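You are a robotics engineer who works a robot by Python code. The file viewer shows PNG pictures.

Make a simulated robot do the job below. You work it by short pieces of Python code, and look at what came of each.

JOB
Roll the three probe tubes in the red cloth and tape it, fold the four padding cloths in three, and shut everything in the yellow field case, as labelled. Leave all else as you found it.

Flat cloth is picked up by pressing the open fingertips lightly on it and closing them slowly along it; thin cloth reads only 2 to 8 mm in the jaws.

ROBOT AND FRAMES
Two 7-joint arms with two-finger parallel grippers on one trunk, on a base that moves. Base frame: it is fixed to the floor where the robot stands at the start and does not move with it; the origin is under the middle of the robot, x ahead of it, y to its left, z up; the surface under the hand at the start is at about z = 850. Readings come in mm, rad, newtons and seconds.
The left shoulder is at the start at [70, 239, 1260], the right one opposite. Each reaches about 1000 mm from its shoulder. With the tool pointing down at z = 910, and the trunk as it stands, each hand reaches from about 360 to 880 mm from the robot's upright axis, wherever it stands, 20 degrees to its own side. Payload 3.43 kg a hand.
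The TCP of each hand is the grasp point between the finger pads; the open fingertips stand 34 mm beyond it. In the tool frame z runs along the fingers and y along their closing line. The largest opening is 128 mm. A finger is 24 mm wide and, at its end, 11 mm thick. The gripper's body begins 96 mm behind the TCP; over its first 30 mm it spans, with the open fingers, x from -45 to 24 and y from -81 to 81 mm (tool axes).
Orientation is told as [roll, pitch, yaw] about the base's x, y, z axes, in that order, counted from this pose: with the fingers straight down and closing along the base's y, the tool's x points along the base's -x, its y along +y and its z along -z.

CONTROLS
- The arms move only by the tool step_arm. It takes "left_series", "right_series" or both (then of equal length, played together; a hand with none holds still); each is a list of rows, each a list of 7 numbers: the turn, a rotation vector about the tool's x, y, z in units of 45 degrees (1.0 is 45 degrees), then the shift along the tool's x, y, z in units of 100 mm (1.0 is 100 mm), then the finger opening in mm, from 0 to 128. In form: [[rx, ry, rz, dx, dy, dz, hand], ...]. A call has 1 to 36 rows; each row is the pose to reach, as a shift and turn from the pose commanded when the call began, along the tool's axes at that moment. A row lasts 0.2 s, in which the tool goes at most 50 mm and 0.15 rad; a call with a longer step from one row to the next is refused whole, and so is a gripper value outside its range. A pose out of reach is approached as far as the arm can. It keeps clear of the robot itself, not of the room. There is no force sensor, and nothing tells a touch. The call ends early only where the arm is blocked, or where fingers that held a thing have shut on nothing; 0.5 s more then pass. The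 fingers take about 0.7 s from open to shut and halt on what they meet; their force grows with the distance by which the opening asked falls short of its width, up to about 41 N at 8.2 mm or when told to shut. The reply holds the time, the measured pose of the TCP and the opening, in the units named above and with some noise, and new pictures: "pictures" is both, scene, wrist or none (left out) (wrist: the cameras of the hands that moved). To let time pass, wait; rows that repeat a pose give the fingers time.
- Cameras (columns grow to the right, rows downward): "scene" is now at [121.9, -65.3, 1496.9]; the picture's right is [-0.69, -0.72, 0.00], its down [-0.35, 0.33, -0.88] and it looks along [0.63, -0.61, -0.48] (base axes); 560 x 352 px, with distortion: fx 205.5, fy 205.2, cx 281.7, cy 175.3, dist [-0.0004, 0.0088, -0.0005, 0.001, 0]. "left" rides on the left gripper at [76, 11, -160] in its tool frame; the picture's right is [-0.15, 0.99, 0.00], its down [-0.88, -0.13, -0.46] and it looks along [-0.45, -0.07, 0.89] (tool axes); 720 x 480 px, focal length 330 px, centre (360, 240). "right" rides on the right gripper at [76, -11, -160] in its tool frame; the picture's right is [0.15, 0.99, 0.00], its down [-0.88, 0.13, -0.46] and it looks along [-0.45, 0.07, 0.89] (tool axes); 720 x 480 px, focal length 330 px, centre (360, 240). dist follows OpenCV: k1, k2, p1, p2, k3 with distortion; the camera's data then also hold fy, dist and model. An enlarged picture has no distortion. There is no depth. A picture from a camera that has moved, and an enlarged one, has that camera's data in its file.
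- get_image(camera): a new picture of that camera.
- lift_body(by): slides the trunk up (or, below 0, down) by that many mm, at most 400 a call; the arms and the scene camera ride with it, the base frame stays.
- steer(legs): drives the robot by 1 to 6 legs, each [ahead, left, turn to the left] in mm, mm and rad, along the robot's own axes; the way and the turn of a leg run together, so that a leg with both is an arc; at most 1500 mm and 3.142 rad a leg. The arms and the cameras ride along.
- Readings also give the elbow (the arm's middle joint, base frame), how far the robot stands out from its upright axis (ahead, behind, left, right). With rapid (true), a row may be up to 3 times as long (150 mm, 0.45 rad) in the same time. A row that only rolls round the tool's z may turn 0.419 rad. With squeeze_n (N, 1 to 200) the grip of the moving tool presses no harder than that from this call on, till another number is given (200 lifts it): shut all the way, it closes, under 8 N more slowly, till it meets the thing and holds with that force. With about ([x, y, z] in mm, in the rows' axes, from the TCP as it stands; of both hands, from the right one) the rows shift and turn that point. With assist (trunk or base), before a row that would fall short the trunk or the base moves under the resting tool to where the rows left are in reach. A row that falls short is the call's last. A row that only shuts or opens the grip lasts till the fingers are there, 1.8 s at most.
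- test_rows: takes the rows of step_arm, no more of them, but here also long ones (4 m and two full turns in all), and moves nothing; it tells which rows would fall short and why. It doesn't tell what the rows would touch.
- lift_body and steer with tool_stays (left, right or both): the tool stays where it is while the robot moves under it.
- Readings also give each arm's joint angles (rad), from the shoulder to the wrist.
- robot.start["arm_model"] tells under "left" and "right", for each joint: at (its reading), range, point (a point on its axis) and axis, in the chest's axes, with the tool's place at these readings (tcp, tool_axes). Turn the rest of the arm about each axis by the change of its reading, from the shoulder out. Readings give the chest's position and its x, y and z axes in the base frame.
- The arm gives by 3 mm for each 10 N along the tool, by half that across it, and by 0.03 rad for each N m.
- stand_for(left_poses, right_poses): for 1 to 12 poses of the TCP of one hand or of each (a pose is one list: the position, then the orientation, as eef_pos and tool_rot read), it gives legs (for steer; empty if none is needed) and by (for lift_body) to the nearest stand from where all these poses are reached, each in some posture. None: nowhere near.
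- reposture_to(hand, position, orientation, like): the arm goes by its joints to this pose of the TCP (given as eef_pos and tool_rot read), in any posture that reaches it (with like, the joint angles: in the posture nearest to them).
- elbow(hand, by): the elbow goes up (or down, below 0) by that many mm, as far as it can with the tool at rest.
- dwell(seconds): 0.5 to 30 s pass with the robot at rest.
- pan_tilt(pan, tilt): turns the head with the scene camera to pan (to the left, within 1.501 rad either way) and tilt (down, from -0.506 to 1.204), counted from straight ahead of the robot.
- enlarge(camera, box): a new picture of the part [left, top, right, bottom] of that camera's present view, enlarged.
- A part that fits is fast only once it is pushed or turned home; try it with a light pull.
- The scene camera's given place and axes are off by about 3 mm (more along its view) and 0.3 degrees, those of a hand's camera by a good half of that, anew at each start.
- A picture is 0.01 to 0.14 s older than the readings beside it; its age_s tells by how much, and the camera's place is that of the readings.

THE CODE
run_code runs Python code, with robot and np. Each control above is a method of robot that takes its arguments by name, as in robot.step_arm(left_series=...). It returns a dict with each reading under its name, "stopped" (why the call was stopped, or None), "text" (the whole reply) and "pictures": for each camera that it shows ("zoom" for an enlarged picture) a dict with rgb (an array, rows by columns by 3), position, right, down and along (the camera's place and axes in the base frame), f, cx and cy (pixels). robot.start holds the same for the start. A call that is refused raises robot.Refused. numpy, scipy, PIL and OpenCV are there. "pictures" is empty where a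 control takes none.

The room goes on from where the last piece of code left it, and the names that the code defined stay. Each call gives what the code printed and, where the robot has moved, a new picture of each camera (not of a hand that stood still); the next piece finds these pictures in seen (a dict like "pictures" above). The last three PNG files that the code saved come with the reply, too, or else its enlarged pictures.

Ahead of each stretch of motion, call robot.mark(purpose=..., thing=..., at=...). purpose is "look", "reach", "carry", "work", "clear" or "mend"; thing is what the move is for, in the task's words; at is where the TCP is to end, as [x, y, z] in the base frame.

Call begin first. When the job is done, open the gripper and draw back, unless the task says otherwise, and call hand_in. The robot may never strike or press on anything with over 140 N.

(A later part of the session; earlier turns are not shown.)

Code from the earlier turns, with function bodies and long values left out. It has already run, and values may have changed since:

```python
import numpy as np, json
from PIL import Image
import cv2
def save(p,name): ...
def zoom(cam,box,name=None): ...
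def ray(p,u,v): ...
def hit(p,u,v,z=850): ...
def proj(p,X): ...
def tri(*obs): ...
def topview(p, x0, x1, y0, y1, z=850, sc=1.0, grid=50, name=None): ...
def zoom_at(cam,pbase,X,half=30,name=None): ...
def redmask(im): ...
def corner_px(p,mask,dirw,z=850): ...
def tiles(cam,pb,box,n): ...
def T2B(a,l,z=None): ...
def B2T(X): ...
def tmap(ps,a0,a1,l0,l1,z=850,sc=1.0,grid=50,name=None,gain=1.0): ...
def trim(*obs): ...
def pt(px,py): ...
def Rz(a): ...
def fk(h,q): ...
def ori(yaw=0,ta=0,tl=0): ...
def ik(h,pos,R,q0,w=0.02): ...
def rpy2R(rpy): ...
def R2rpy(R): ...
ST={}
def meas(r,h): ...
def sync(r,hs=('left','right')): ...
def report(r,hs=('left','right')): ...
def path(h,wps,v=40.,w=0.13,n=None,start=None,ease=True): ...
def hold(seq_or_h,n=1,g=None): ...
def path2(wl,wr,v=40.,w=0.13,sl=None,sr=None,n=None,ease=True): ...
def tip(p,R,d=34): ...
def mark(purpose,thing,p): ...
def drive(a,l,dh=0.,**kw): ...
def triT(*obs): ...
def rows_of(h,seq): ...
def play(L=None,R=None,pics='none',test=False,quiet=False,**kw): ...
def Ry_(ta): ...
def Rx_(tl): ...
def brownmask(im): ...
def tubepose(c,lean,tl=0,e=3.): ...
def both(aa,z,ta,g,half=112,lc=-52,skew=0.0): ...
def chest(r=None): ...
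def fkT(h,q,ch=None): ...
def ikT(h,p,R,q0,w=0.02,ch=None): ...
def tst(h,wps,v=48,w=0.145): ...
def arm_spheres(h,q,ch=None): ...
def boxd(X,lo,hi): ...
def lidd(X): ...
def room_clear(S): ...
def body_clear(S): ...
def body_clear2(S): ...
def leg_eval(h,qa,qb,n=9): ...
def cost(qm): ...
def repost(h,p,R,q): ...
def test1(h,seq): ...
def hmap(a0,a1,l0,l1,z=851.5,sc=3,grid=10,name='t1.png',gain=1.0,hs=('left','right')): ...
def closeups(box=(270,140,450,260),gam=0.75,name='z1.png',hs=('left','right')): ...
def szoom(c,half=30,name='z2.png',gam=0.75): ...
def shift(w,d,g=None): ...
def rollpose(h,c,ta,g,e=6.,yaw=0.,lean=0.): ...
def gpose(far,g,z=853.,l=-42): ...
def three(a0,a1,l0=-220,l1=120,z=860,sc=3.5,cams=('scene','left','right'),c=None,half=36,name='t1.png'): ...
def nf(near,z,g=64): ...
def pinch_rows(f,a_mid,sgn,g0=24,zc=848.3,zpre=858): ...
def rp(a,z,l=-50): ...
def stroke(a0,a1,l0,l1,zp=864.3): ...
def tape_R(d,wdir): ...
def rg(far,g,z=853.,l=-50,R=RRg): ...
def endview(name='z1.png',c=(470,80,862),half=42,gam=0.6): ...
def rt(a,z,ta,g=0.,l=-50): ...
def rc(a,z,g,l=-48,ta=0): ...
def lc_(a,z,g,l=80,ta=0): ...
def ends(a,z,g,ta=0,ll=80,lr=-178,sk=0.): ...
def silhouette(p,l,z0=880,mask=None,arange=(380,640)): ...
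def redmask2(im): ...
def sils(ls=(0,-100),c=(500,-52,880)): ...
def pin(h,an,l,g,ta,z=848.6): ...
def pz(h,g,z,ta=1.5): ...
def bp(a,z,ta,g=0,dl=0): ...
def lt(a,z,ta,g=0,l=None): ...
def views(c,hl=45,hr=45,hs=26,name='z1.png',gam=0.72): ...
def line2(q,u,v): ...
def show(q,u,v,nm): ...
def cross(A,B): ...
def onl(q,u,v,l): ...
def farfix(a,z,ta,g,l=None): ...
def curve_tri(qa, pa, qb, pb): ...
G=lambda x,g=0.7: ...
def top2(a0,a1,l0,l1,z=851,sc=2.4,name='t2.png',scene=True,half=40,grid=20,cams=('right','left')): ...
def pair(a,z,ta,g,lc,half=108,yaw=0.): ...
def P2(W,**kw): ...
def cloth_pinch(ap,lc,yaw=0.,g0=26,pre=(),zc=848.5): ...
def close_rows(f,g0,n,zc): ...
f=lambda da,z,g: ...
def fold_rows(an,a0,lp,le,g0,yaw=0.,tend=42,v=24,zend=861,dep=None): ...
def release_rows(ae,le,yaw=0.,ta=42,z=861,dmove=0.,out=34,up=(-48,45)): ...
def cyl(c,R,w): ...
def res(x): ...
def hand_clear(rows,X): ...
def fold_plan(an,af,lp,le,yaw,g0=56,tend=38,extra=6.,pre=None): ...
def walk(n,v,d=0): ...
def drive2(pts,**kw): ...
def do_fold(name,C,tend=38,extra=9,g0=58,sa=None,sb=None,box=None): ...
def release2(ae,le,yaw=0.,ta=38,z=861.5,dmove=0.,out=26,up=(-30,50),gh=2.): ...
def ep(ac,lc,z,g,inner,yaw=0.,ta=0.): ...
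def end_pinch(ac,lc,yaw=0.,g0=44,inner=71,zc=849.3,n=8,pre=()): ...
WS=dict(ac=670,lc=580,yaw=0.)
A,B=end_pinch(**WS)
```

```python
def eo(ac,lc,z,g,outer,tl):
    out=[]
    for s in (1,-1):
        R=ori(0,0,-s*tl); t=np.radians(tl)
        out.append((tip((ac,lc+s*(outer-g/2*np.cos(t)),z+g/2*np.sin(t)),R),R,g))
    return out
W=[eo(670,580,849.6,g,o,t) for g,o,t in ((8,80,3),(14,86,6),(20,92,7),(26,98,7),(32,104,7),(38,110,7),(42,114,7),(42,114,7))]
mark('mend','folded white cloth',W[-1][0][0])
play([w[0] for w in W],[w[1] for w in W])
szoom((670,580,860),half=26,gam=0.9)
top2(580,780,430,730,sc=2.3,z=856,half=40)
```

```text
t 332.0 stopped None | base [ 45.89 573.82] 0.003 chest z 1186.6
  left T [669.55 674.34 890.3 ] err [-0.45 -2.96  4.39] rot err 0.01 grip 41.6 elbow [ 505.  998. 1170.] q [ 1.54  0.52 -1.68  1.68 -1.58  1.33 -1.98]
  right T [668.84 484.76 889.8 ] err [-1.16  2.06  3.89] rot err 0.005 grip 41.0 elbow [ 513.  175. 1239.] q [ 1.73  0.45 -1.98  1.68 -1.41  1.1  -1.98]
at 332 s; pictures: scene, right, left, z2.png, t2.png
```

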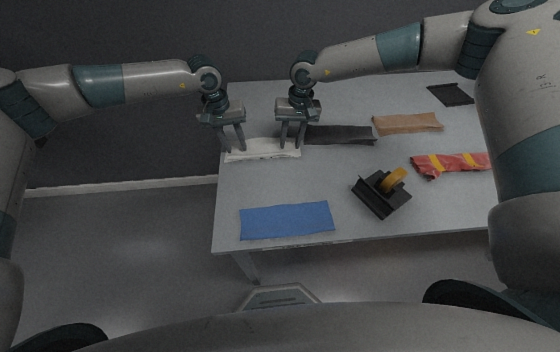

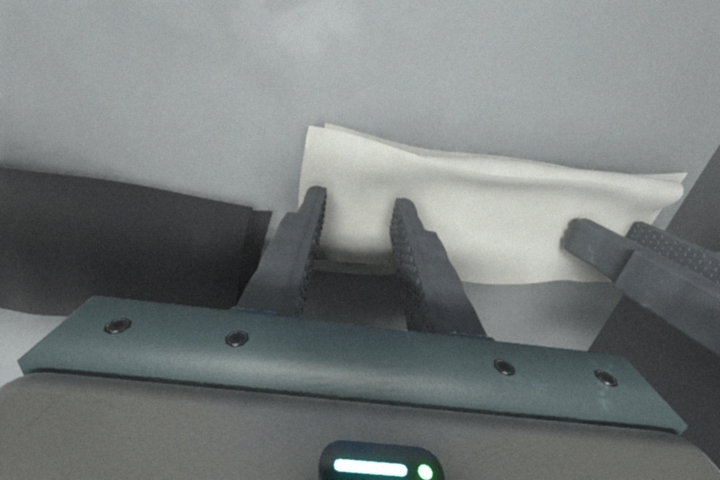

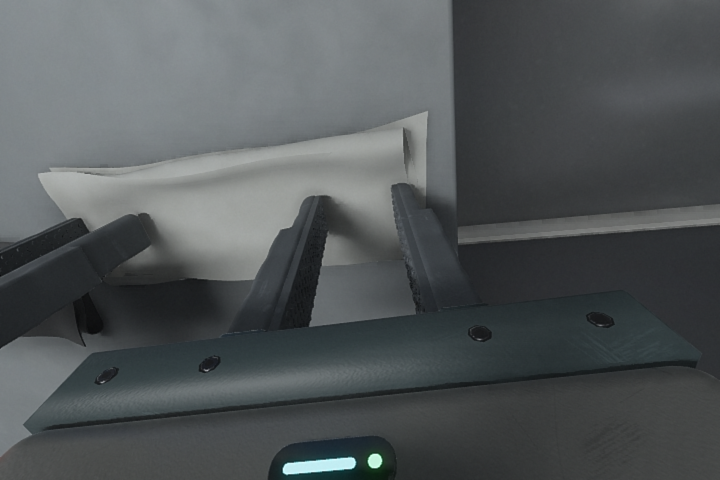

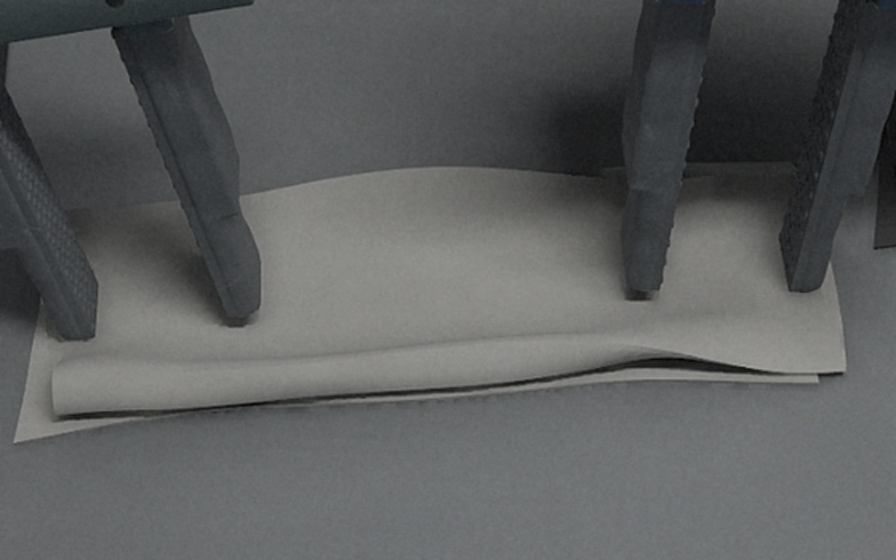

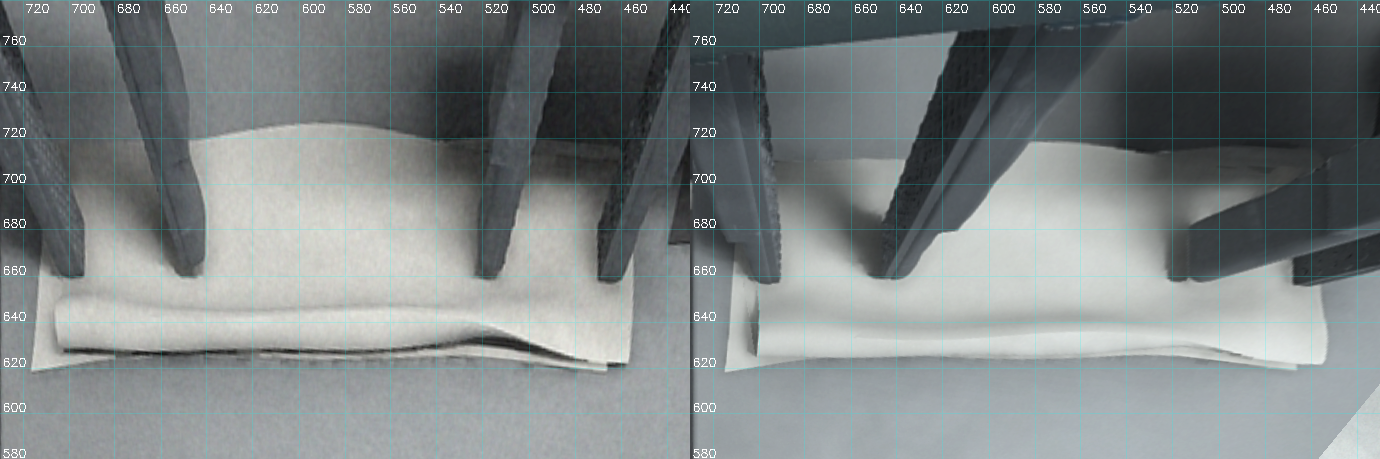

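```python
c,Rc=chest(); b0=np.array([45.9,573.8])
def chain(poses,base,dz=0,q0=None,show=True):
    ch=(c+np.array([base[0]-b0[0],base[1]-b0[1],dz]),Rc)
    q={'left':np.array([1.57,0.56,-1.64,2.2,-2.06,1.55,0.1]),'right':np.array([1.85,0.52,-1.97,2.2,-2.02,1.3,0.27])} if q0 is None else q0
    for nm,w in poses:
        s=nm.ljust(14)
        for h,(p,R,g) in zip(('left','right'),w):
            for _ in range(2): q[h],ep_,er,pts=ikT(h,p,R,q[h],ch=ch)
            s+=' | %s e%.0f/%.2f elb %s'%(q[h].round(2),ep_,er,pts[3].round(0))
        if show: print(s)
    return q
np.set_printoptions(linewidth=250)
for base in (-200,-260,-330):
    print('base',base)
    chain([('press',pair(400,856,40,0,530)),('drag',pair(360,856,45,0,530)),('60',pair(330,865,60,30,530)),('70',pair(315,858,70,40,530)),('80',pair(300,852,80,44,530)),('80in',pair(325,852,80,0,530)),('lift',pair(330,930,60,0,530)),('carry',pair(420,1040,35,0,530)),('case',pair(640,930,30,0,530))],(base,530))
```

```text
base -200
press          | [ 1.42  0.55 -1.79  2.24 -2.55  1.55  0.21] e0/0.00 elb [ 244.  971. 1122.] | [ 1.66  0.49 -2.08  2.24 -2.51  1.39  0.43] e0/0.00 elb [ 261.  117. 1205.]
drag           | [ 1.37  0.54 -1.84  2.37 -2.71  1.7   0.31] e0/0.00 elb [ 244.  963. 1101.] | [ 1.6   0.46 -2.11  2.38 -2.66  1.58  0.55] e0/0.00 elb [ 266.  128. 1183.]
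60             | [ 1.7   0.12 -2.51  2.48 -2.84  1.86  1.08] e0/0.00 elb [ 296.  804. 1217.] | [ 1.72  0.1  -2.54  2.48 -2.84  1.85  1.12] e0/0.00 elb [ 297.  267. 1224.]
70             | [ 1.64  0.04 -2.55  2.45 -2.84  1.99  1.14] e11/0.11 elb [ 299.  771. 1189.] | [ 1.64  0.05 -2.55  2.46 -2.84  1.99  1.14] e11/0.11 elb [ 299.  290. 1190.]
80             | [ 1.62  0.03 -2.55  2.43 -2.84  1.99  1.15] e29/0.28 elb [ 299.  765. 1181.] | [ 1.62  0.04 -2.55  2.43 -2.84  1.99  1.15] e29/0.28 elb [ 299.  296. 1182.]
80in           | [ 1.62  0.03 -2.55  2.37 -2.84  1.99  1.14] e23/0.24 elb [ 299.  765. 1181.] | [ 1.62  0.04 -2.55  2.38 -2.84  1.99  1.14] e24/0.24 elb [ 299.  296. 1182.]
lift           | [ 1.88  0.08 -2.42  2.49 -2.61  1.78  1.1 ] e20/0.06 elb [ 285.  783. 1294.] | [ 1.84  0.12 -2.39  2.49 -2.63  1.81  1.04] e21/0.07 elb [ 288.  264. 1280.]
carry          | [ 2.13  0.49 -2.03  2.16 -1.9   1.2   0.17] e0/0.00 elb [ 208.  949. 1381.] | [ 2.09  0.52 -1.99  2.17 -1.91  1.24  0.15] e0/0.00 elb [ 211.  106. 1368.]
case           | [ 1.77  0.31 -2.02  1.3  -1.76  0.98 -0.45] e0/0.00 elb [ 280.  873. 1258.] | [ 1.76  0.33 -1.98  1.31 -1.79  1.   -0.45] e0/0.00 elb [ 280.  185. 1251.]
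base -260
press          | [ 1.44  0.55 -1.77  2.06 -2.51  1.42  0.1 ] e0/0.00 elb [ 187.  967. 1131.] | [ 1.67  0.48 -2.08  2.07 -2.46  1.25  0.32] e0/0.00 elb [ 202.  120. 1212.]
drag           | [ 1.4   0.55 -1.81  2.21 -2.67  1.55  0.21] e0/0.00 elb [ 183.  969. 1113.] | [ 1.63  0.48 -2.1   2.22 -2.62  1.41  0.45] e0/0.00 elb [ 202.  119. 1194.]
60             | [ 1.79  0.14 -2.55  2.34 -2.84  1.63  1.05] e0/0.00 elb [ 231.  815. 1255.] | [ 1.79  0.15 -2.55  2.35 -2.84  1.63  1.04] e1/0.01 elb [ 231.  246. 1255.]
70             | [ 1.67  0.06 -2.55  2.32 -2.84  1.91  1.1 ] e7/0.08 elb [ 238.  778. 1202.] | [ 1.67  0.07 -2.55  2.33 -2.84  1.91  1.1 ] e7/0.09 elb [ 239.  283. 1203.]
80             | [ 1.62  0.02 -2.55  2.29 -2.84  1.99  1.12] e17/0.19 elb [ 238.  764. 1180.] | [ 1.62  0.03 -2.55  2.3  -2.84  1.99  1.12] e17/0.20 elb [ 239.  297. 1180.]
80in           | [ 1.61  0.02 -2.55  2.23 -2.84  1.99  1.11] e14/0.17 elb [ 238.  762. 1178.] | [ 1.61  0.03 -2.55  2.24 -2.84  1.99  1.11] e15/0.18 elb [ 239.  299. 1178.]
lift           | [ 1.92  0.21 -2.44  2.43 -2.74  1.61  0.96] e0/0.00 elb [ 215.  841. 1308.] | [ 1.92  0.22 -2.45  2.43 -2.75  1.6   0.97] e0/0.00 elb [ 215.  220. 1309.]
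carry          | [ 2.09  0.47 -2.04  1.98 -1.87  1.14  0.02] e0/0.00 elb [ 160.  941. 1369.] | [ 2.09  0.48 -2.05  1.98 -1.87  1.13  0.02] e0/0.00 elb [ 158.  121. 1371.]
case           | [ 1.69  0.2  -1.95  0.97 -1.67  0.98 -0.7 ] e0/0.00 elb [ 233.  829. 1226.] | [ 1.69  0.21 -1.95  0.97 -1.66  0.97 -0.7 ] e0/0.00 elb [ 233.  232. 1228.]
base -330
press          | [ 1.46  0.51 -1.76  1.84 -2.45  1.28 -0.03] e0/0.00 elb [ 126.  952. 1137.] | [ 1.68  0.45 -2.07  1.85 -2.39  1.1   0.18] e0/0.00 elb [ 137.  133. 1214.]
drag           | [ 1.42  0.54 -1.78  2.01 -2.62  1.39  0.1 ] e0/0.00 elb [ 118.  964. 1122.] | [ 1.64  0.48 -2.08  2.02 -2.57  1.25  0.33] e0/0.00 elb [ 134.  123. 1200.]
60             | [ 1.83  0.18 -2.54  2.16 -2.84  1.41  0.97] e0/0.00 elb [ 156.  832. 1270.] | [ 1.83  0.19 -2.55  2.17 -2.84  1.41  0.96] e0/0.01 elb [ 156.  229. 1271.]
70             | [ 1.73  0.1  -2.55  2.16 -2.84  1.68  1.03] e7/0.09 elb [ 166.  796. 1231.] | [ 1.73  0.11 -2.55  2.16 -2.84  1.68  1.03] e7/0.10 elb [ 166.  265. 1231.]
80             | [ 1.63  0.03 -2.55  2.12 -2.84  1.91  1.08] e14/0.18 elb [ 169.  766. 1185.] | [ 1.63  0.04 -2.55  2.13 -2.84  1.91  1.08] e14/0.18 elb [ 169.  296. 1186.]
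80in           | [ 1.65  0.04 -2.55  2.07 -2.84  1.83  1.06] e14/0.18 elb [ 169.  771. 1194.] | [ 1.65  0.05 -2.55  2.07 -2.84  1.83  1.06] e14/0.19 elb [ 169.  291. 1194.]
lift           | [ 1.96  0.24 -2.47  2.24 -2.75  1.38  0.89] e0/0.00 elb [ 138.  853. 1323.] | [ 1.96  0.25 -2.48  2.25 -2.76  1.38  0.89] e0/0.00 elb [ 138.  208. 1324.]
carry          | [ 2.04  0.42 -2.06  1.74 -1.81  1.06 -0.16] e0/0.00 elb [ 105.  920. 1356.] | [ 2.05  0.43 -2.07  1.75 -1.81  1.06 -0.16] e0/0.00 elb [ 103.  141. 1358.]
case           | [ 1.55 -0.1  -1.79  0.17 -1.52  0.99 -1.25] e5/0.03 elb [ 162.  698. 1172.] | [ 1.55 -0.09 -1.78  0.17 -1.52  0.99 -1.26] e4/0.02 elb [ 163.  364. 1173.]
at 332 s; pictures: none, as the robot has not moved
```

```python
up=eo(670,580,872,42,113,5)
H=pair(46+650,900,42,0,574,108,0)
mid=[(np.array([672,680,925.]),ori(40,15),25),(np.array([672,472,925.]),ori(-40,15),25)]
A,B=P2([up,mid,H],v=30,w=0.14)
t=play(A,B,test=True)
if 'every row' in t['text']:
    mark('reach','folded blue cloth',(372,637,925)); play(A,B)
    r=drive(-255,529)
    top2(290,490,370,690,sc=2.1,z=853,half=48)
```

```text
15 rows: every row is in reach
t 335.6 stopped None | base [ 45.89 573.82] 0.003 chest z 1184.8
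  left T [672.6  681.86 925.4 ] err [-0.65 -0.14  0.13] rot err 0.005 grip 0.0 elbow [ 491. 1018. 1129.] q [ 1.43  0.57 -1.65  2.17 -2.49  1.55  0.07]
  right T [672.11 465.31 926.1 ] err [-1.14 -0.69  0.83] rot err 0.004 grip 0.0 elbow [ 502.  148. 1223.] q [ 1.7   0.52 -1.99  2.17 -2.43  1.36  0.29]
t 338.3 stopped None | base [-253.    533.76] -0.001 chest z 1184.8
  left T [372.04 637.48 924.7 ] err [0. 0. 0.] rot err 0.0 grip 0.0 elbow [ 189.  973. 1129.] q [ 1.43  0.57 -1.65  2.17 -2.49  1.55  0.07]
  right T [371.33 420.97 925.5 ] err [0. 0. 0.] rot err 0.0 grip 0.0 elbow [ 201.  104. 1223.] q [ 1.7   0.52 -1.99  2.17 -2.43  1.36  0.29]
at 338 s; pictures: scene, right, left, t2.png
```

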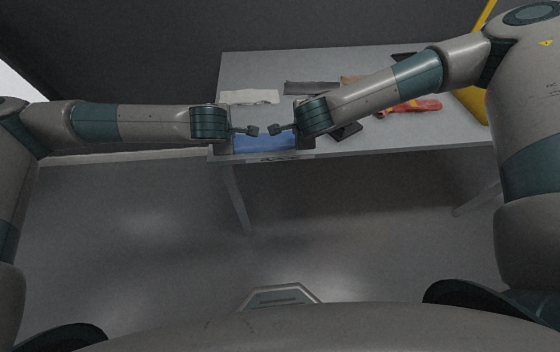

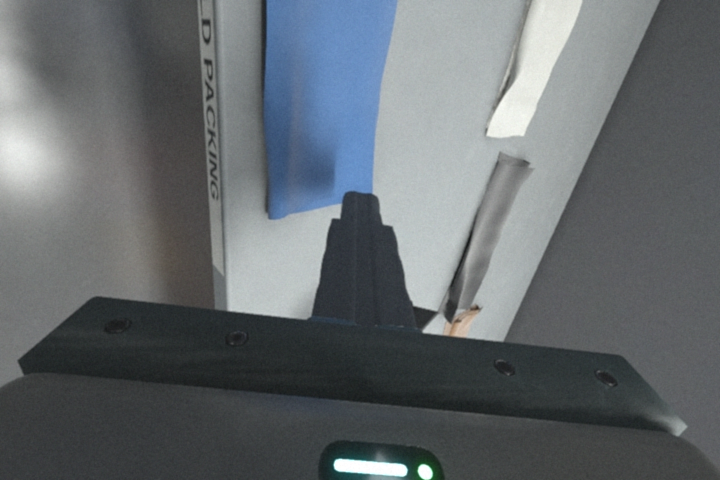

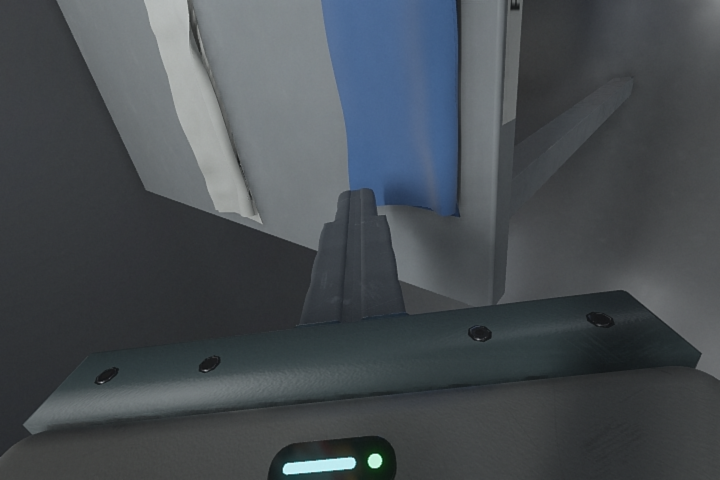

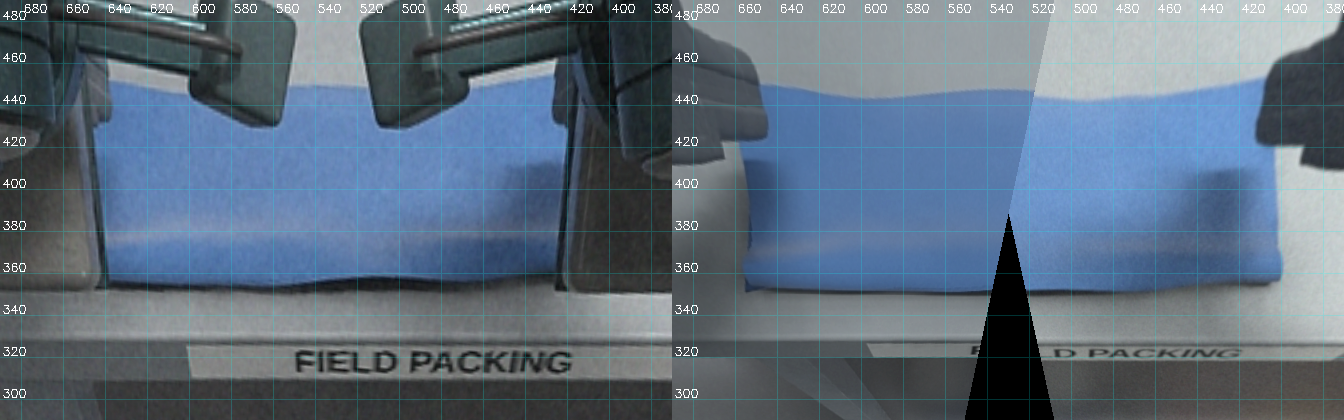

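```python
def lowf(a,z,ta,g,lc,yaw=0.,half=108):
    """pose by the inner corner of the near (lower) fingertip"""
    t=np.radians(ta); return pair(a+g/2*np.cos(t),z+g/2*np.sin(t),ta,g,lc,half,yaw)
lc=528.5
mark('work','folded blue cloth',pair(352,856.5,45,0,lc)[0][0])
A,B=P2([pair(400,868,42,0,lc),pair(400,856.5,42,0,lc)],v=18)
a,b=P2([pair(352,856.8,44,0,lc)],v=14,sl=A[-1],sr=B[-1]); A+=a; B+=b
a,b=P2([lowf(345,874,46,0,lc),lowf(310,880,50,24,lc),lowf(282,860,54,48,lc),lowf(280,828,56,52,lc)],v=26,sl=A[-1],sr=B[-1]); A+=a; B+=b
t=play(A,B,test=True)
if 'every row' in t['text']:
    play(A,B); closeups(box=(240,90,480,250),gam=0.65)
```

```text
12 rows: every row is in reach
t 341.4 stopped None | base [-252.9   533.79] 0.001 chest z 1185.1
  left T [266.18 636.38 868.9 ] err [-0.18 -0.12  0.33] rot err 0.004 grip 50.9 elbow [ 235.  860. 1192.] q [ 1.64  0.26 -2.38  2.43 -2.86  1.77  0.87]
  right T [266.26 420.72 868.2 ] err [-0.09  0.22 -0.37] rot err 0.004 grip 50.6 elbow [ 236.  204. 1197.] q [ 1.66  0.26 -2.41  2.44 -2.86  1.76  0.9 ]
at 341 s; pictures: scene, right, left, z1.png
```

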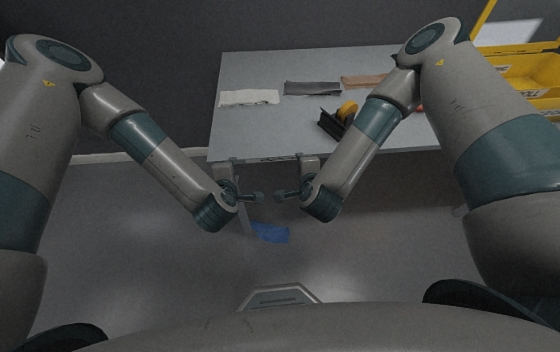

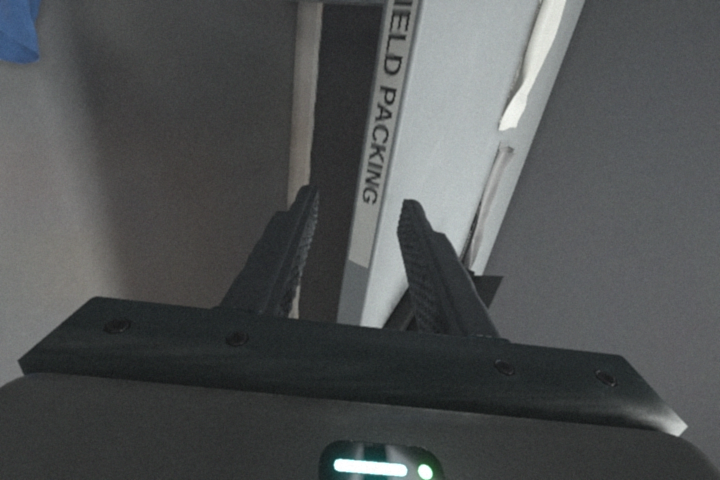

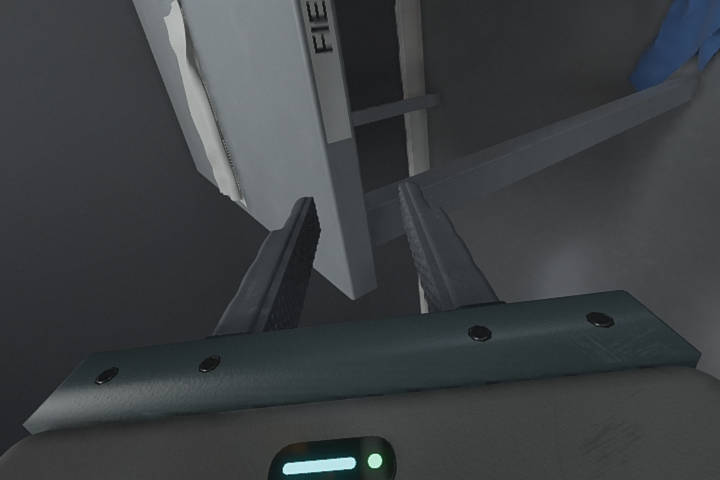

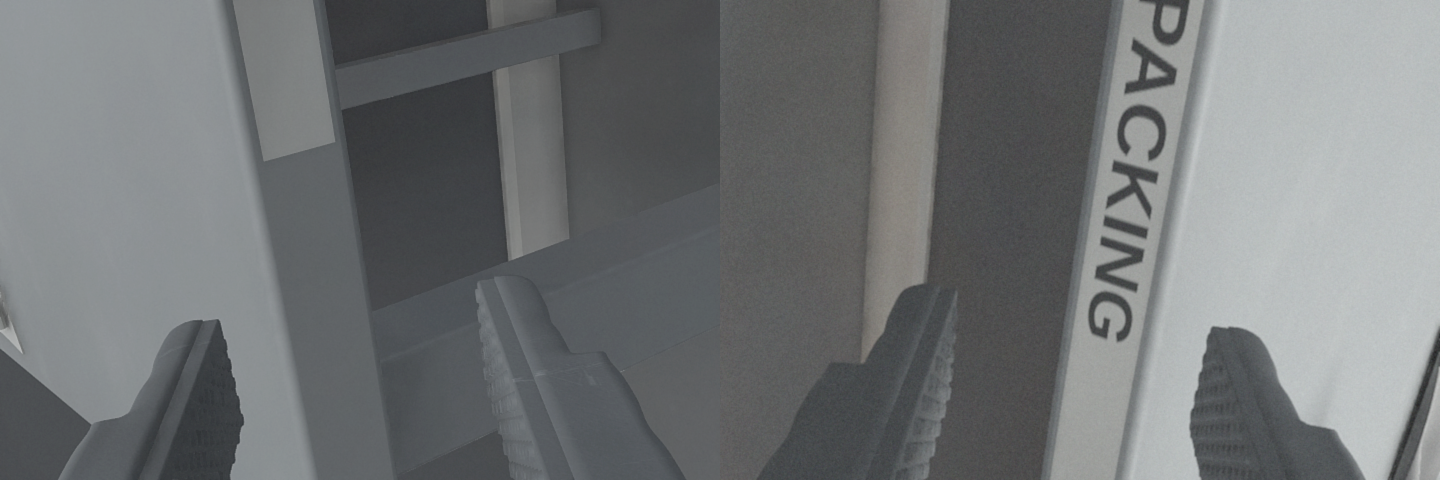

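```python
ps=robot.get_image(camera='scene')['pictures']['scene']; print(B2T(hit(ps,271,233,5)))
q=zoom('scene',[236,211,306,255]); Image.fromarray(G(cv2.resize(q['rgb'],None,fx=1.6,fy=1.6),0.55)).save('z1.png')
tmap([ps,q],150,600,350,800,z=5,sc=2,grid=50,name='t1.png',gain=2.6)
a=zoom('left',[570,0,720,100]); b=zoom('right',[0,0,150,100]); Image.fromarray(np.hstack([G(a['rgb'],0.55),G(b['rgb'],0.55)])).save('z2.png')
print(ST['r']['trunk travel left (down, up)'])
```

```text
[371.49 547.67   5.  ]
[-665.0, 275.0]
at 341 s; pictures: z1.png, t1.png, z2.png
```

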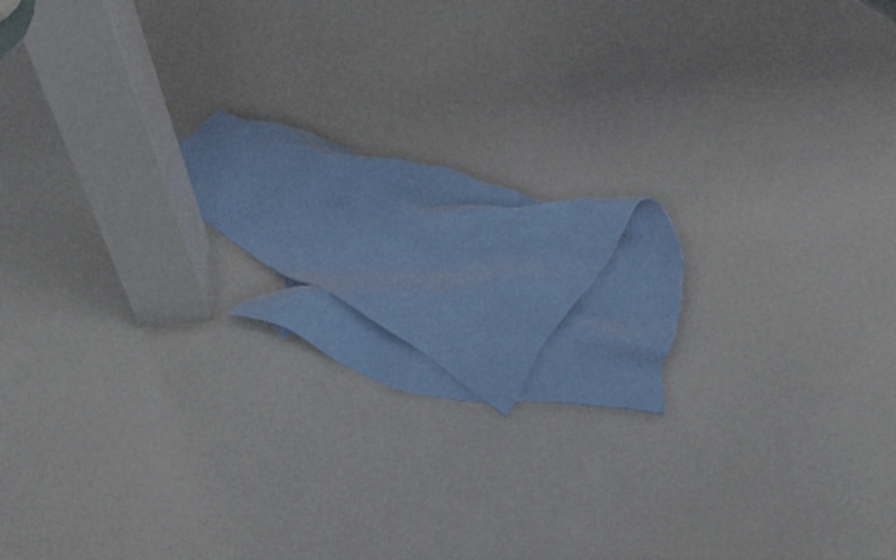

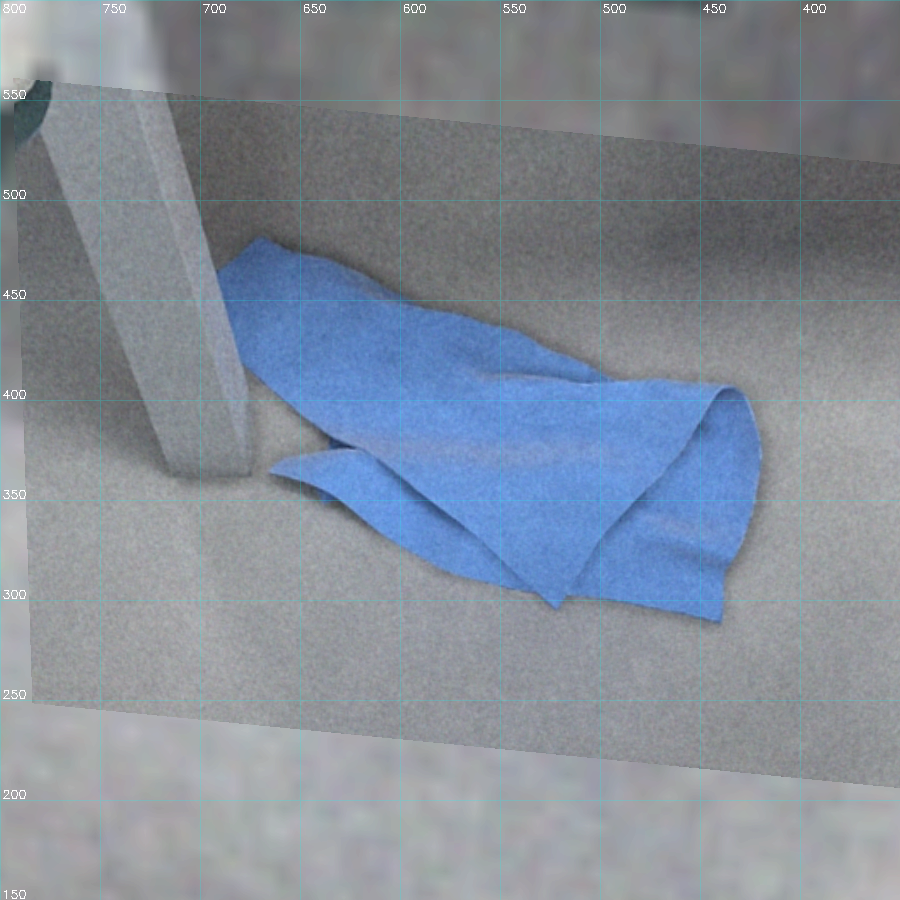

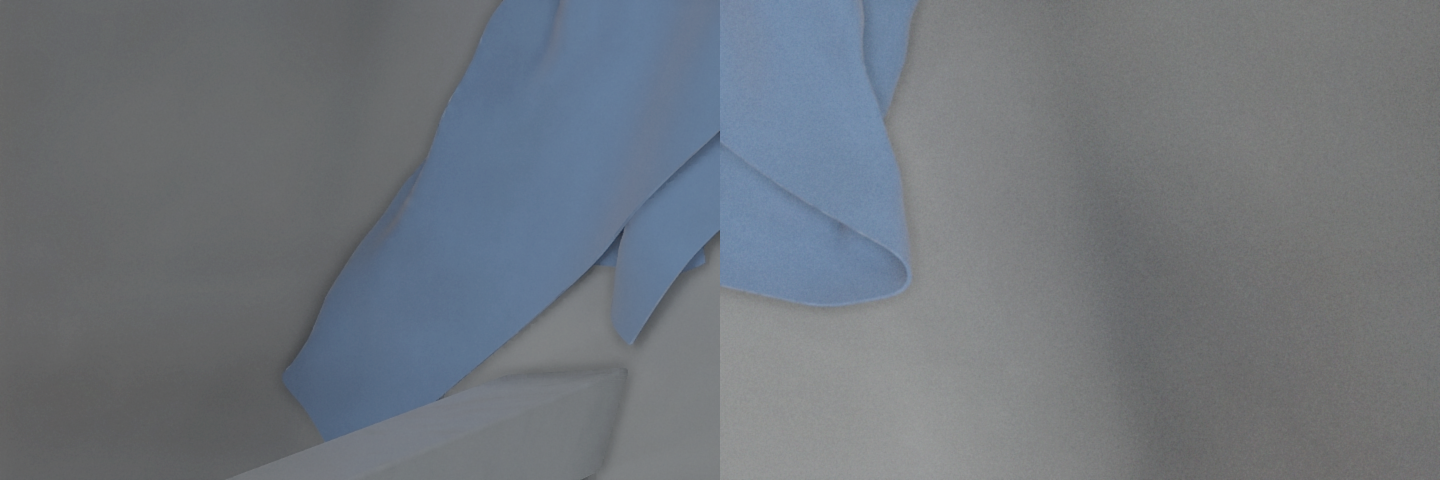

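```python
c,Rc=chest(); b0=np.array([-252.9,533.8])
def v0(a,l,z,g,yaw=0,ta=0,tl=0):
    R=Rz(np.radians(yaw))@ori(0,ta,tl); return (tip((a,l,z),R),R,g)
q0=lambda:{h:np.array(ST['r'][h+'_joint angles']) for h in ('left','right')}
q=chain([('mid',((np.array([235,640,890.]),ori(55,28),50),(np.array([235,425,890.]),ori(-55,28),50))),('park',(v0(215,650,830,50),v0(215,440,830,50)))],b0,q0=q0())
for D in (-500,-580):
    print(D); chain([('hover',(v0(230,660,200,50),v0(270,460,150,50))),('C2',(v0(230,660,130,50),v0(305,470,0,50))),('C3',(v0(280,560,0,50,-20),v0(235,370,5,0))),('lift',(v0(200,600,330,0),v0(200,440,330,0)))],b0,dz=D,q0={h:v.copy() for h,v in q.items()})
```

```text
mid            | [ 1.97  0.3  -2.36  2.4  -2.29  1.13  0.13] e0/0.00 elb [ 206.  875. 1327.] | [ 1.99  0.27 -2.39  2.4  -2.29  1.1   0.16] e0/0.00 elb [ 207.  199. 1336.]
park           | [ 1.88  0.44 -2.24  2.16 -1.61  0.98 -1.51] e0/0.00 elb [ 200.  930. 1289.] | [ 1.88  0.38 -2.22  2.13 -1.6   0.97 -1.47] e0/0.00 elb [ 211.  160. 1290.]
-500
hover          | [ 1.64  0.4  -2.33  1.98 -1.84  0.88 -1.49] e0/0.00 elb [219. 916. 690.] | [ 1.54  0.24 -2.31  1.72 -1.75  0.84 -1.58] e0/0.00 elb [236. 214. 650.]
C2             | [ 1.51  0.36 -2.36  1.86 -1.93  0.83 -1.48] e0/0.00 elb [221. 902. 636.] | [ 1.23  0.12 -2.31  1.22 -1.69  0.74 -1.85] e0/0.00 elb [212. 265. 522.]
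C3             | [ 1.22  0.07 -2.31  1.26 -1.76  0.76 -2.09] e0/0.00 elb [210. 779. 518.] | [ 1.26  0.37 -2.36  1.56 -2.02  0.72 -1.61] e0/0.00 elb [197. 161. 538.]
lift           | [ 1.84  0.34 -2.16  2.15 -1.62  1.02 -1.4 ] e0/0.00 elb [218. 888. 776.] | [ 1.83  0.41 -2.15  2.18 -1.64  1.04 -1.42] e0/0.00 elb [211. 149. 772.]
-580
hover          | [ 1.79  0.43 -2.28  2.08 -1.7   0.94 -1.53] e0/0.00 elb [208. 930. 673.] | [ 1.68  0.28 -2.26  1.85 -1.65  0.9  -1.59] e0/0.00 elb [234. 198. 630.]
C2             | [ 1.66  0.4  -2.32  1.99 -1.82  0.89 -1.49] e0/0.00 elb [218. 918. 619.] | [ 1.39  0.17 -2.31  1.45 -1.69  0.79 -1.75] e0/0.00 elb [231. 243. 510.]
C3             | [ 1.39  0.12 -2.31  1.48 -1.74  0.81 -1.99] e0/0.00 elb [232. 798. 506.] | [ 1.42  0.41 -2.37  1.77 -1.98  0.78 -1.55] e0/0.00 elb [209. 142. 523.]
lift           | [ 2.01  0.35 -2.12  2.17 -1.41  1.04 -1.48] e0/0.00 elb [193. 894. 766.] | [ 1.98  0.44 -2.08  2.2  -1.45  1.1  -1.5 ] e0/0.00 elb [189. 137. 750.]
at 341 s; pictures: none, as the robot has not moved
```

```python
mark('mend','blue cloth on the floor',(290,470,90))
A,B=P2([((np.array([235,640,880.]),ori(55,28),50),(np.array([235,425,880.]),ori(-55,28),50)),(v0(215,650,770,50),v0(225,455,740,50))],v=36,w=0.14)
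t=play(A,B,test=True)
if 'every row' in t['text']:
    r=play(A,B)
    if not r['stopped']:
        for by in (-400,-100):
            r=robot.lift_body(by=by); sync(r); report(r)
            if r['stopped']: print(r['text']); break
        ps=robot.get_image(camera='scene')['pictures']['scene']
        P=[robot.get_image(camera=c_)['pictures'][c_] for c_ in ('left','right')]
        tmap(P,230,520,380,740,z=3,sc=2.6,grid=20,name='t1.png',gain=1.7)
```

```text
15 rows: every row is in reach
t 345.1 stopped None | base [-252.9   533.79] -0.001 chest z 1185.8
  left T [214.82 649.8  804.3 ] err [-0.18 -0.2   0.3 ] rot err 0.003 grip 50.9 elbow [ 209.  937. 1221.] q [ 1.71  0.46 -2.19  2.12 -1.78  1.03 -1.46]
  right T [225.15 454.75 773.6 ] err [ 0.15 -0.25 -0.4 ] rot err 0.006 grip 50.6 elbow [ 231.  179. 1206.] q [ 1.67  0.33 -2.22  2.01 -1.78  0.98 -1.42]
t 350.3 stopped None | base [-252.9   533.79] 0.001 chest z 782.9
  left T [213.76 650.23 404.7 ] err [0. 0. 0.] rot err 0.0 grip 50.9 elbow [209. 938. 821.] q [ 1.71  0.46 -2.19  2.13 -1.77  1.03 -1.47]
  right T [224.49 455.6  374.9 ] err [0. 0. 0.] rot err 0.0 grip 50.6 elbow [230. 178. 806.] q [ 1.67  0.33 -2.21  2.02 -1.77  0.99 -1.42]
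t 352.2 stopped None | base [-252.9   533.79] 0.001 chest z 685.3
  left T [214.04 649.99 304.8 ] err [0. 0. 0.] rot err 0.0 grip 50.9 elbow [209. 937. 722.] q [ 1.71  0.46 -2.19  2.12 -1.77  1.03 -1.47]
  right T [224.65 455.02 274.4 ] err [0. 0. 0.] rot err 0.0 grip 50.6 elbow [231. 179. 707.] q [ 1.67  0.33 -2.22  2.01 -1.78  0.98 -1.42]
at 352 s; pictures: scene, right, left, t1.png
```

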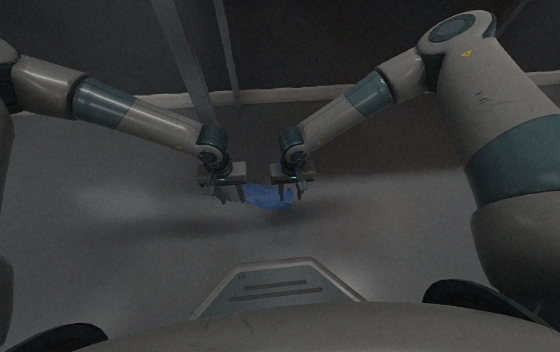

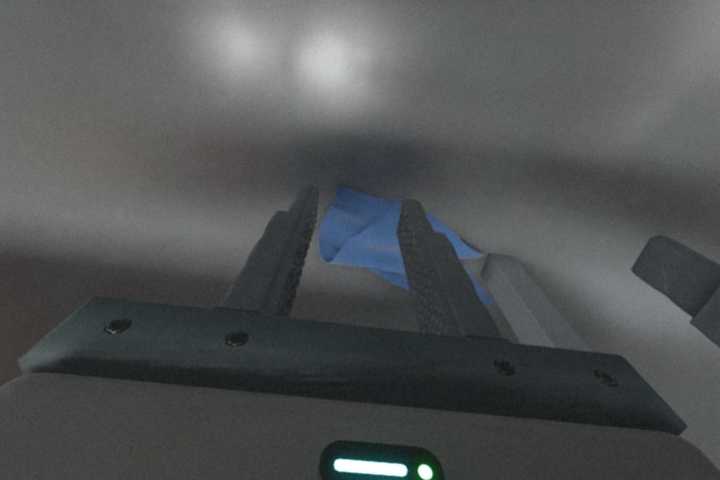

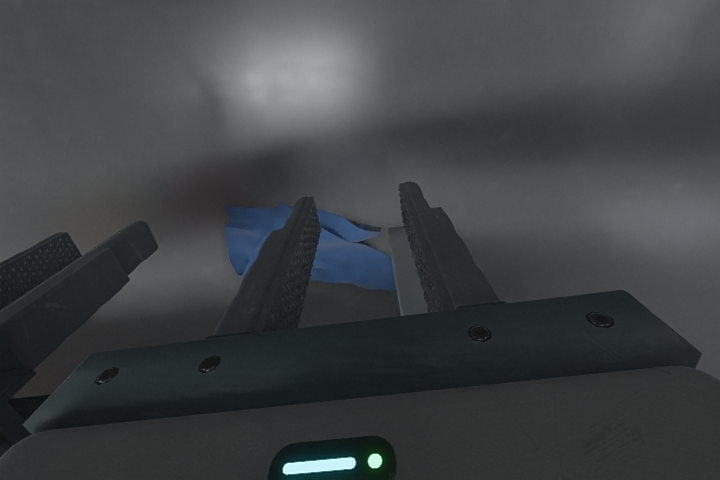

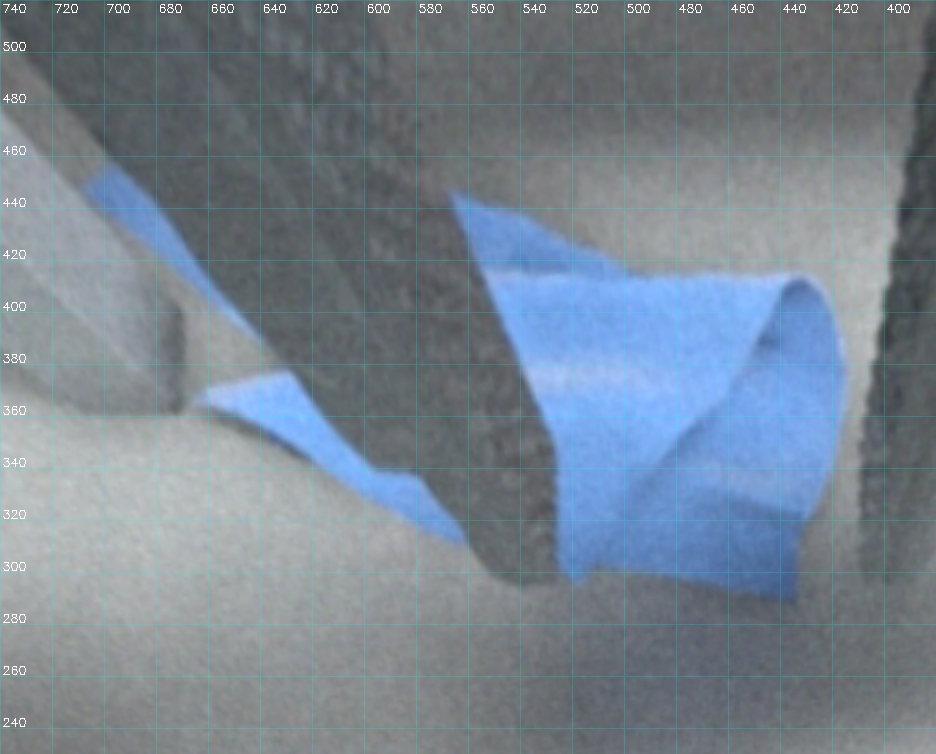

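```python
def one_pinch(ca,cl,yaw,g0,sgn,zc,n=8):
    """jaws along the yawed l axis; sgn=+1: the left finger stays"""
    u=Rz(np.radians(yaw))@np.array([0,1.,0]); rows=[]
    for g in list(np.linspace(g0,0,n+1))[1:]+[0]:
        d=sgn*(g0-max(g,3))/2*u; rows.append(v0(ca+d[0],cl+d[1],zc,g,yaw))
    return rows
B=path('right',[v0(290,461,70,47,-8),v0(302,463,18,47,-9),v0(302,463,-0.8,47,-9)],v=36)
A=path('left',[v0(215,655,170,50)],v=25)
mark('mend','blue cloth on the floor',B[-1][0])
t=play(A,B,test=True)
if 'every row' in t['text']:
    r=play(A,B); closeups(box=(240,110,480,270),gam=0.6,hs=('right',))
```

```text
8 rows: every row is in reach
t 354.4 stopped None | base [-253.    533.76] -0.001 chest z 684.5
  left T [215.63 655.34 203.6 ] err [ 0.63  0.34 -0.4 ] rot err 0.002 grip 50.9 elbow [208. 935. 633.] q [ 1.49  0.46 -2.2   1.98 -1.96  1.   -1.48]
  right T [301.36 463.91  35.1 ] err [-0.64  0.91  1.9 ] rot err 0.005 grip 47.4 elbow [203. 238. 505.] q [ 1.18  0.19 -2.17  1.26 -1.81  0.83 -1.7 ]
at 354 s; pictures: scene, right, left, z1.png
```

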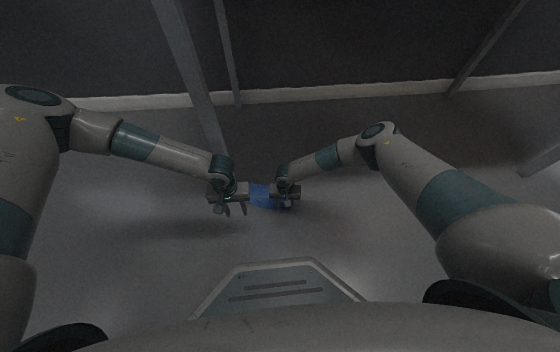

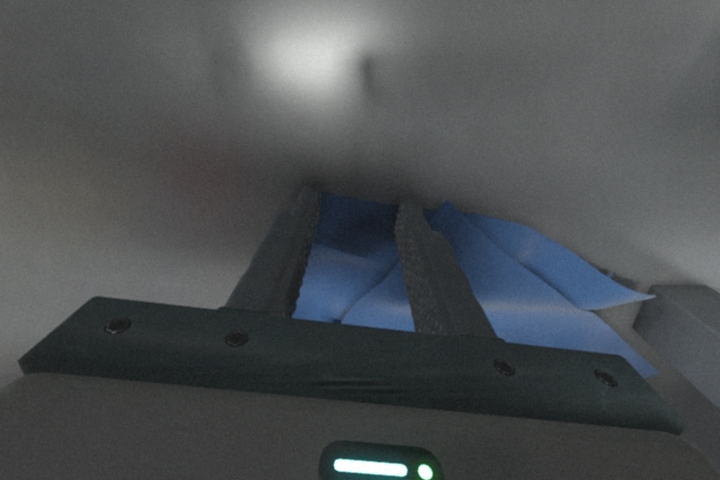

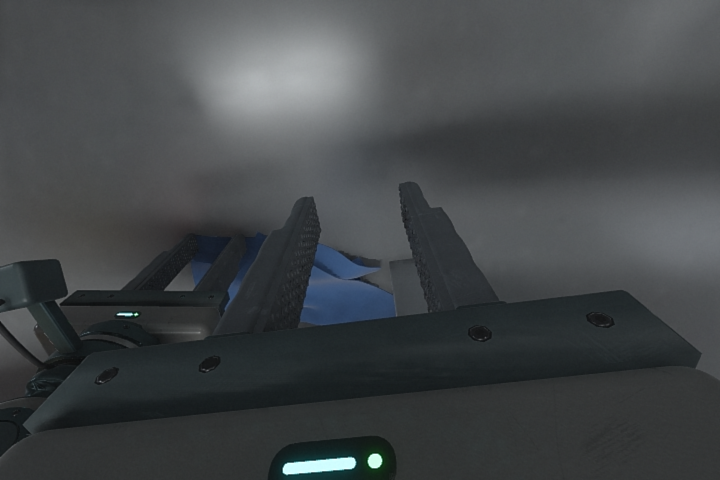

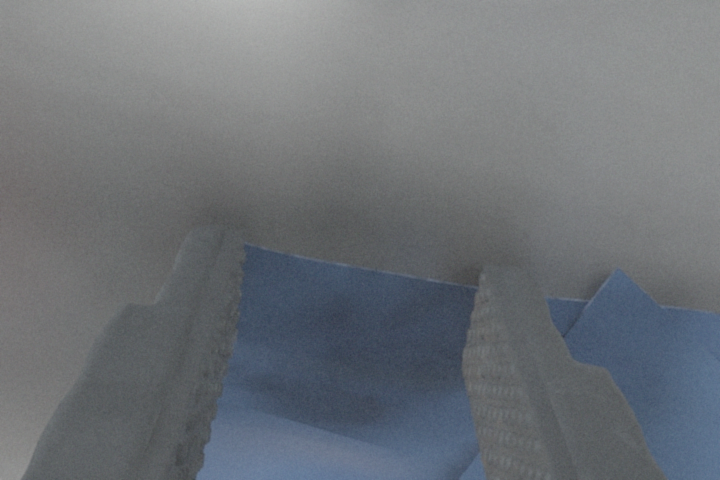

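```python
B=one_pinch(302,463,-9,47,+1,-1.6,n=9)
r=play(None,B)
closeups(box=(240,110,480,270),gam=0.6,hs=('right',))
if r['right_gripper_width']>0.6:
    B=path('right',[v0(298,478,8,0,-9),v0(255,425,10,0,-14),v0(215,372,8,0,-16)],v=22)
    A=path('left',[v0(235,600,130,50,-10)],v=14)
    play(A,B)
    ps=robot.get_image(camera='scene')['pictures']['scene']; q=zoom_at('scene',ps,T2B(300,490,5),half=30)
    Image.fromarray(G(cv2.resize(q['rgb'],None,fx=1.6,fy=1.6),0.55)).save('z2.png')
    P=[robot.get_image(camera=c_)['pictures'][c_] for c_ in ('right','left')]
    tmap(P,170,470,320,700,z=4,sc=2.6,grid=20,name='t1.png',gain=1.7)
```

```text
t 356.7 stopped None | base [-252.9   533.79] -0.001 chest z 684.3
  right T [306.32 484.05  35.1 ] err [ 0.88 -0.68  2.7 ] rot err 0.004 grip 4.8 elbow [203. 255. 501.] q [ 1.17  0.15 -2.16  1.22 -1.8   0.85 -1.7 ]
t 359.5 stopped None | base [-252.9   533.79] -0.001 chest z 684.3
  left T [235.15 600.07 163.7 ] err [ 0.15  0.07 -0.3 ] rot err 0.005 grip 50.9 elbow [224. 872. 603.] q [ 1.42  0.3  -2.2   1.8  -1.93  0.97 -1.65]
  right T [215.77 372.83  41.7 ] err [ 0.77  0.83 -0.3 ] rot err 0.006 grip 2.6 elbow [172. 126. 509.] q [ 1.16  0.46 -2.18  1.64 -2.13  0.87 -1.35]
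at 360 s; pictures: scene, right, left, z1.png, z2.png, t1.png
```

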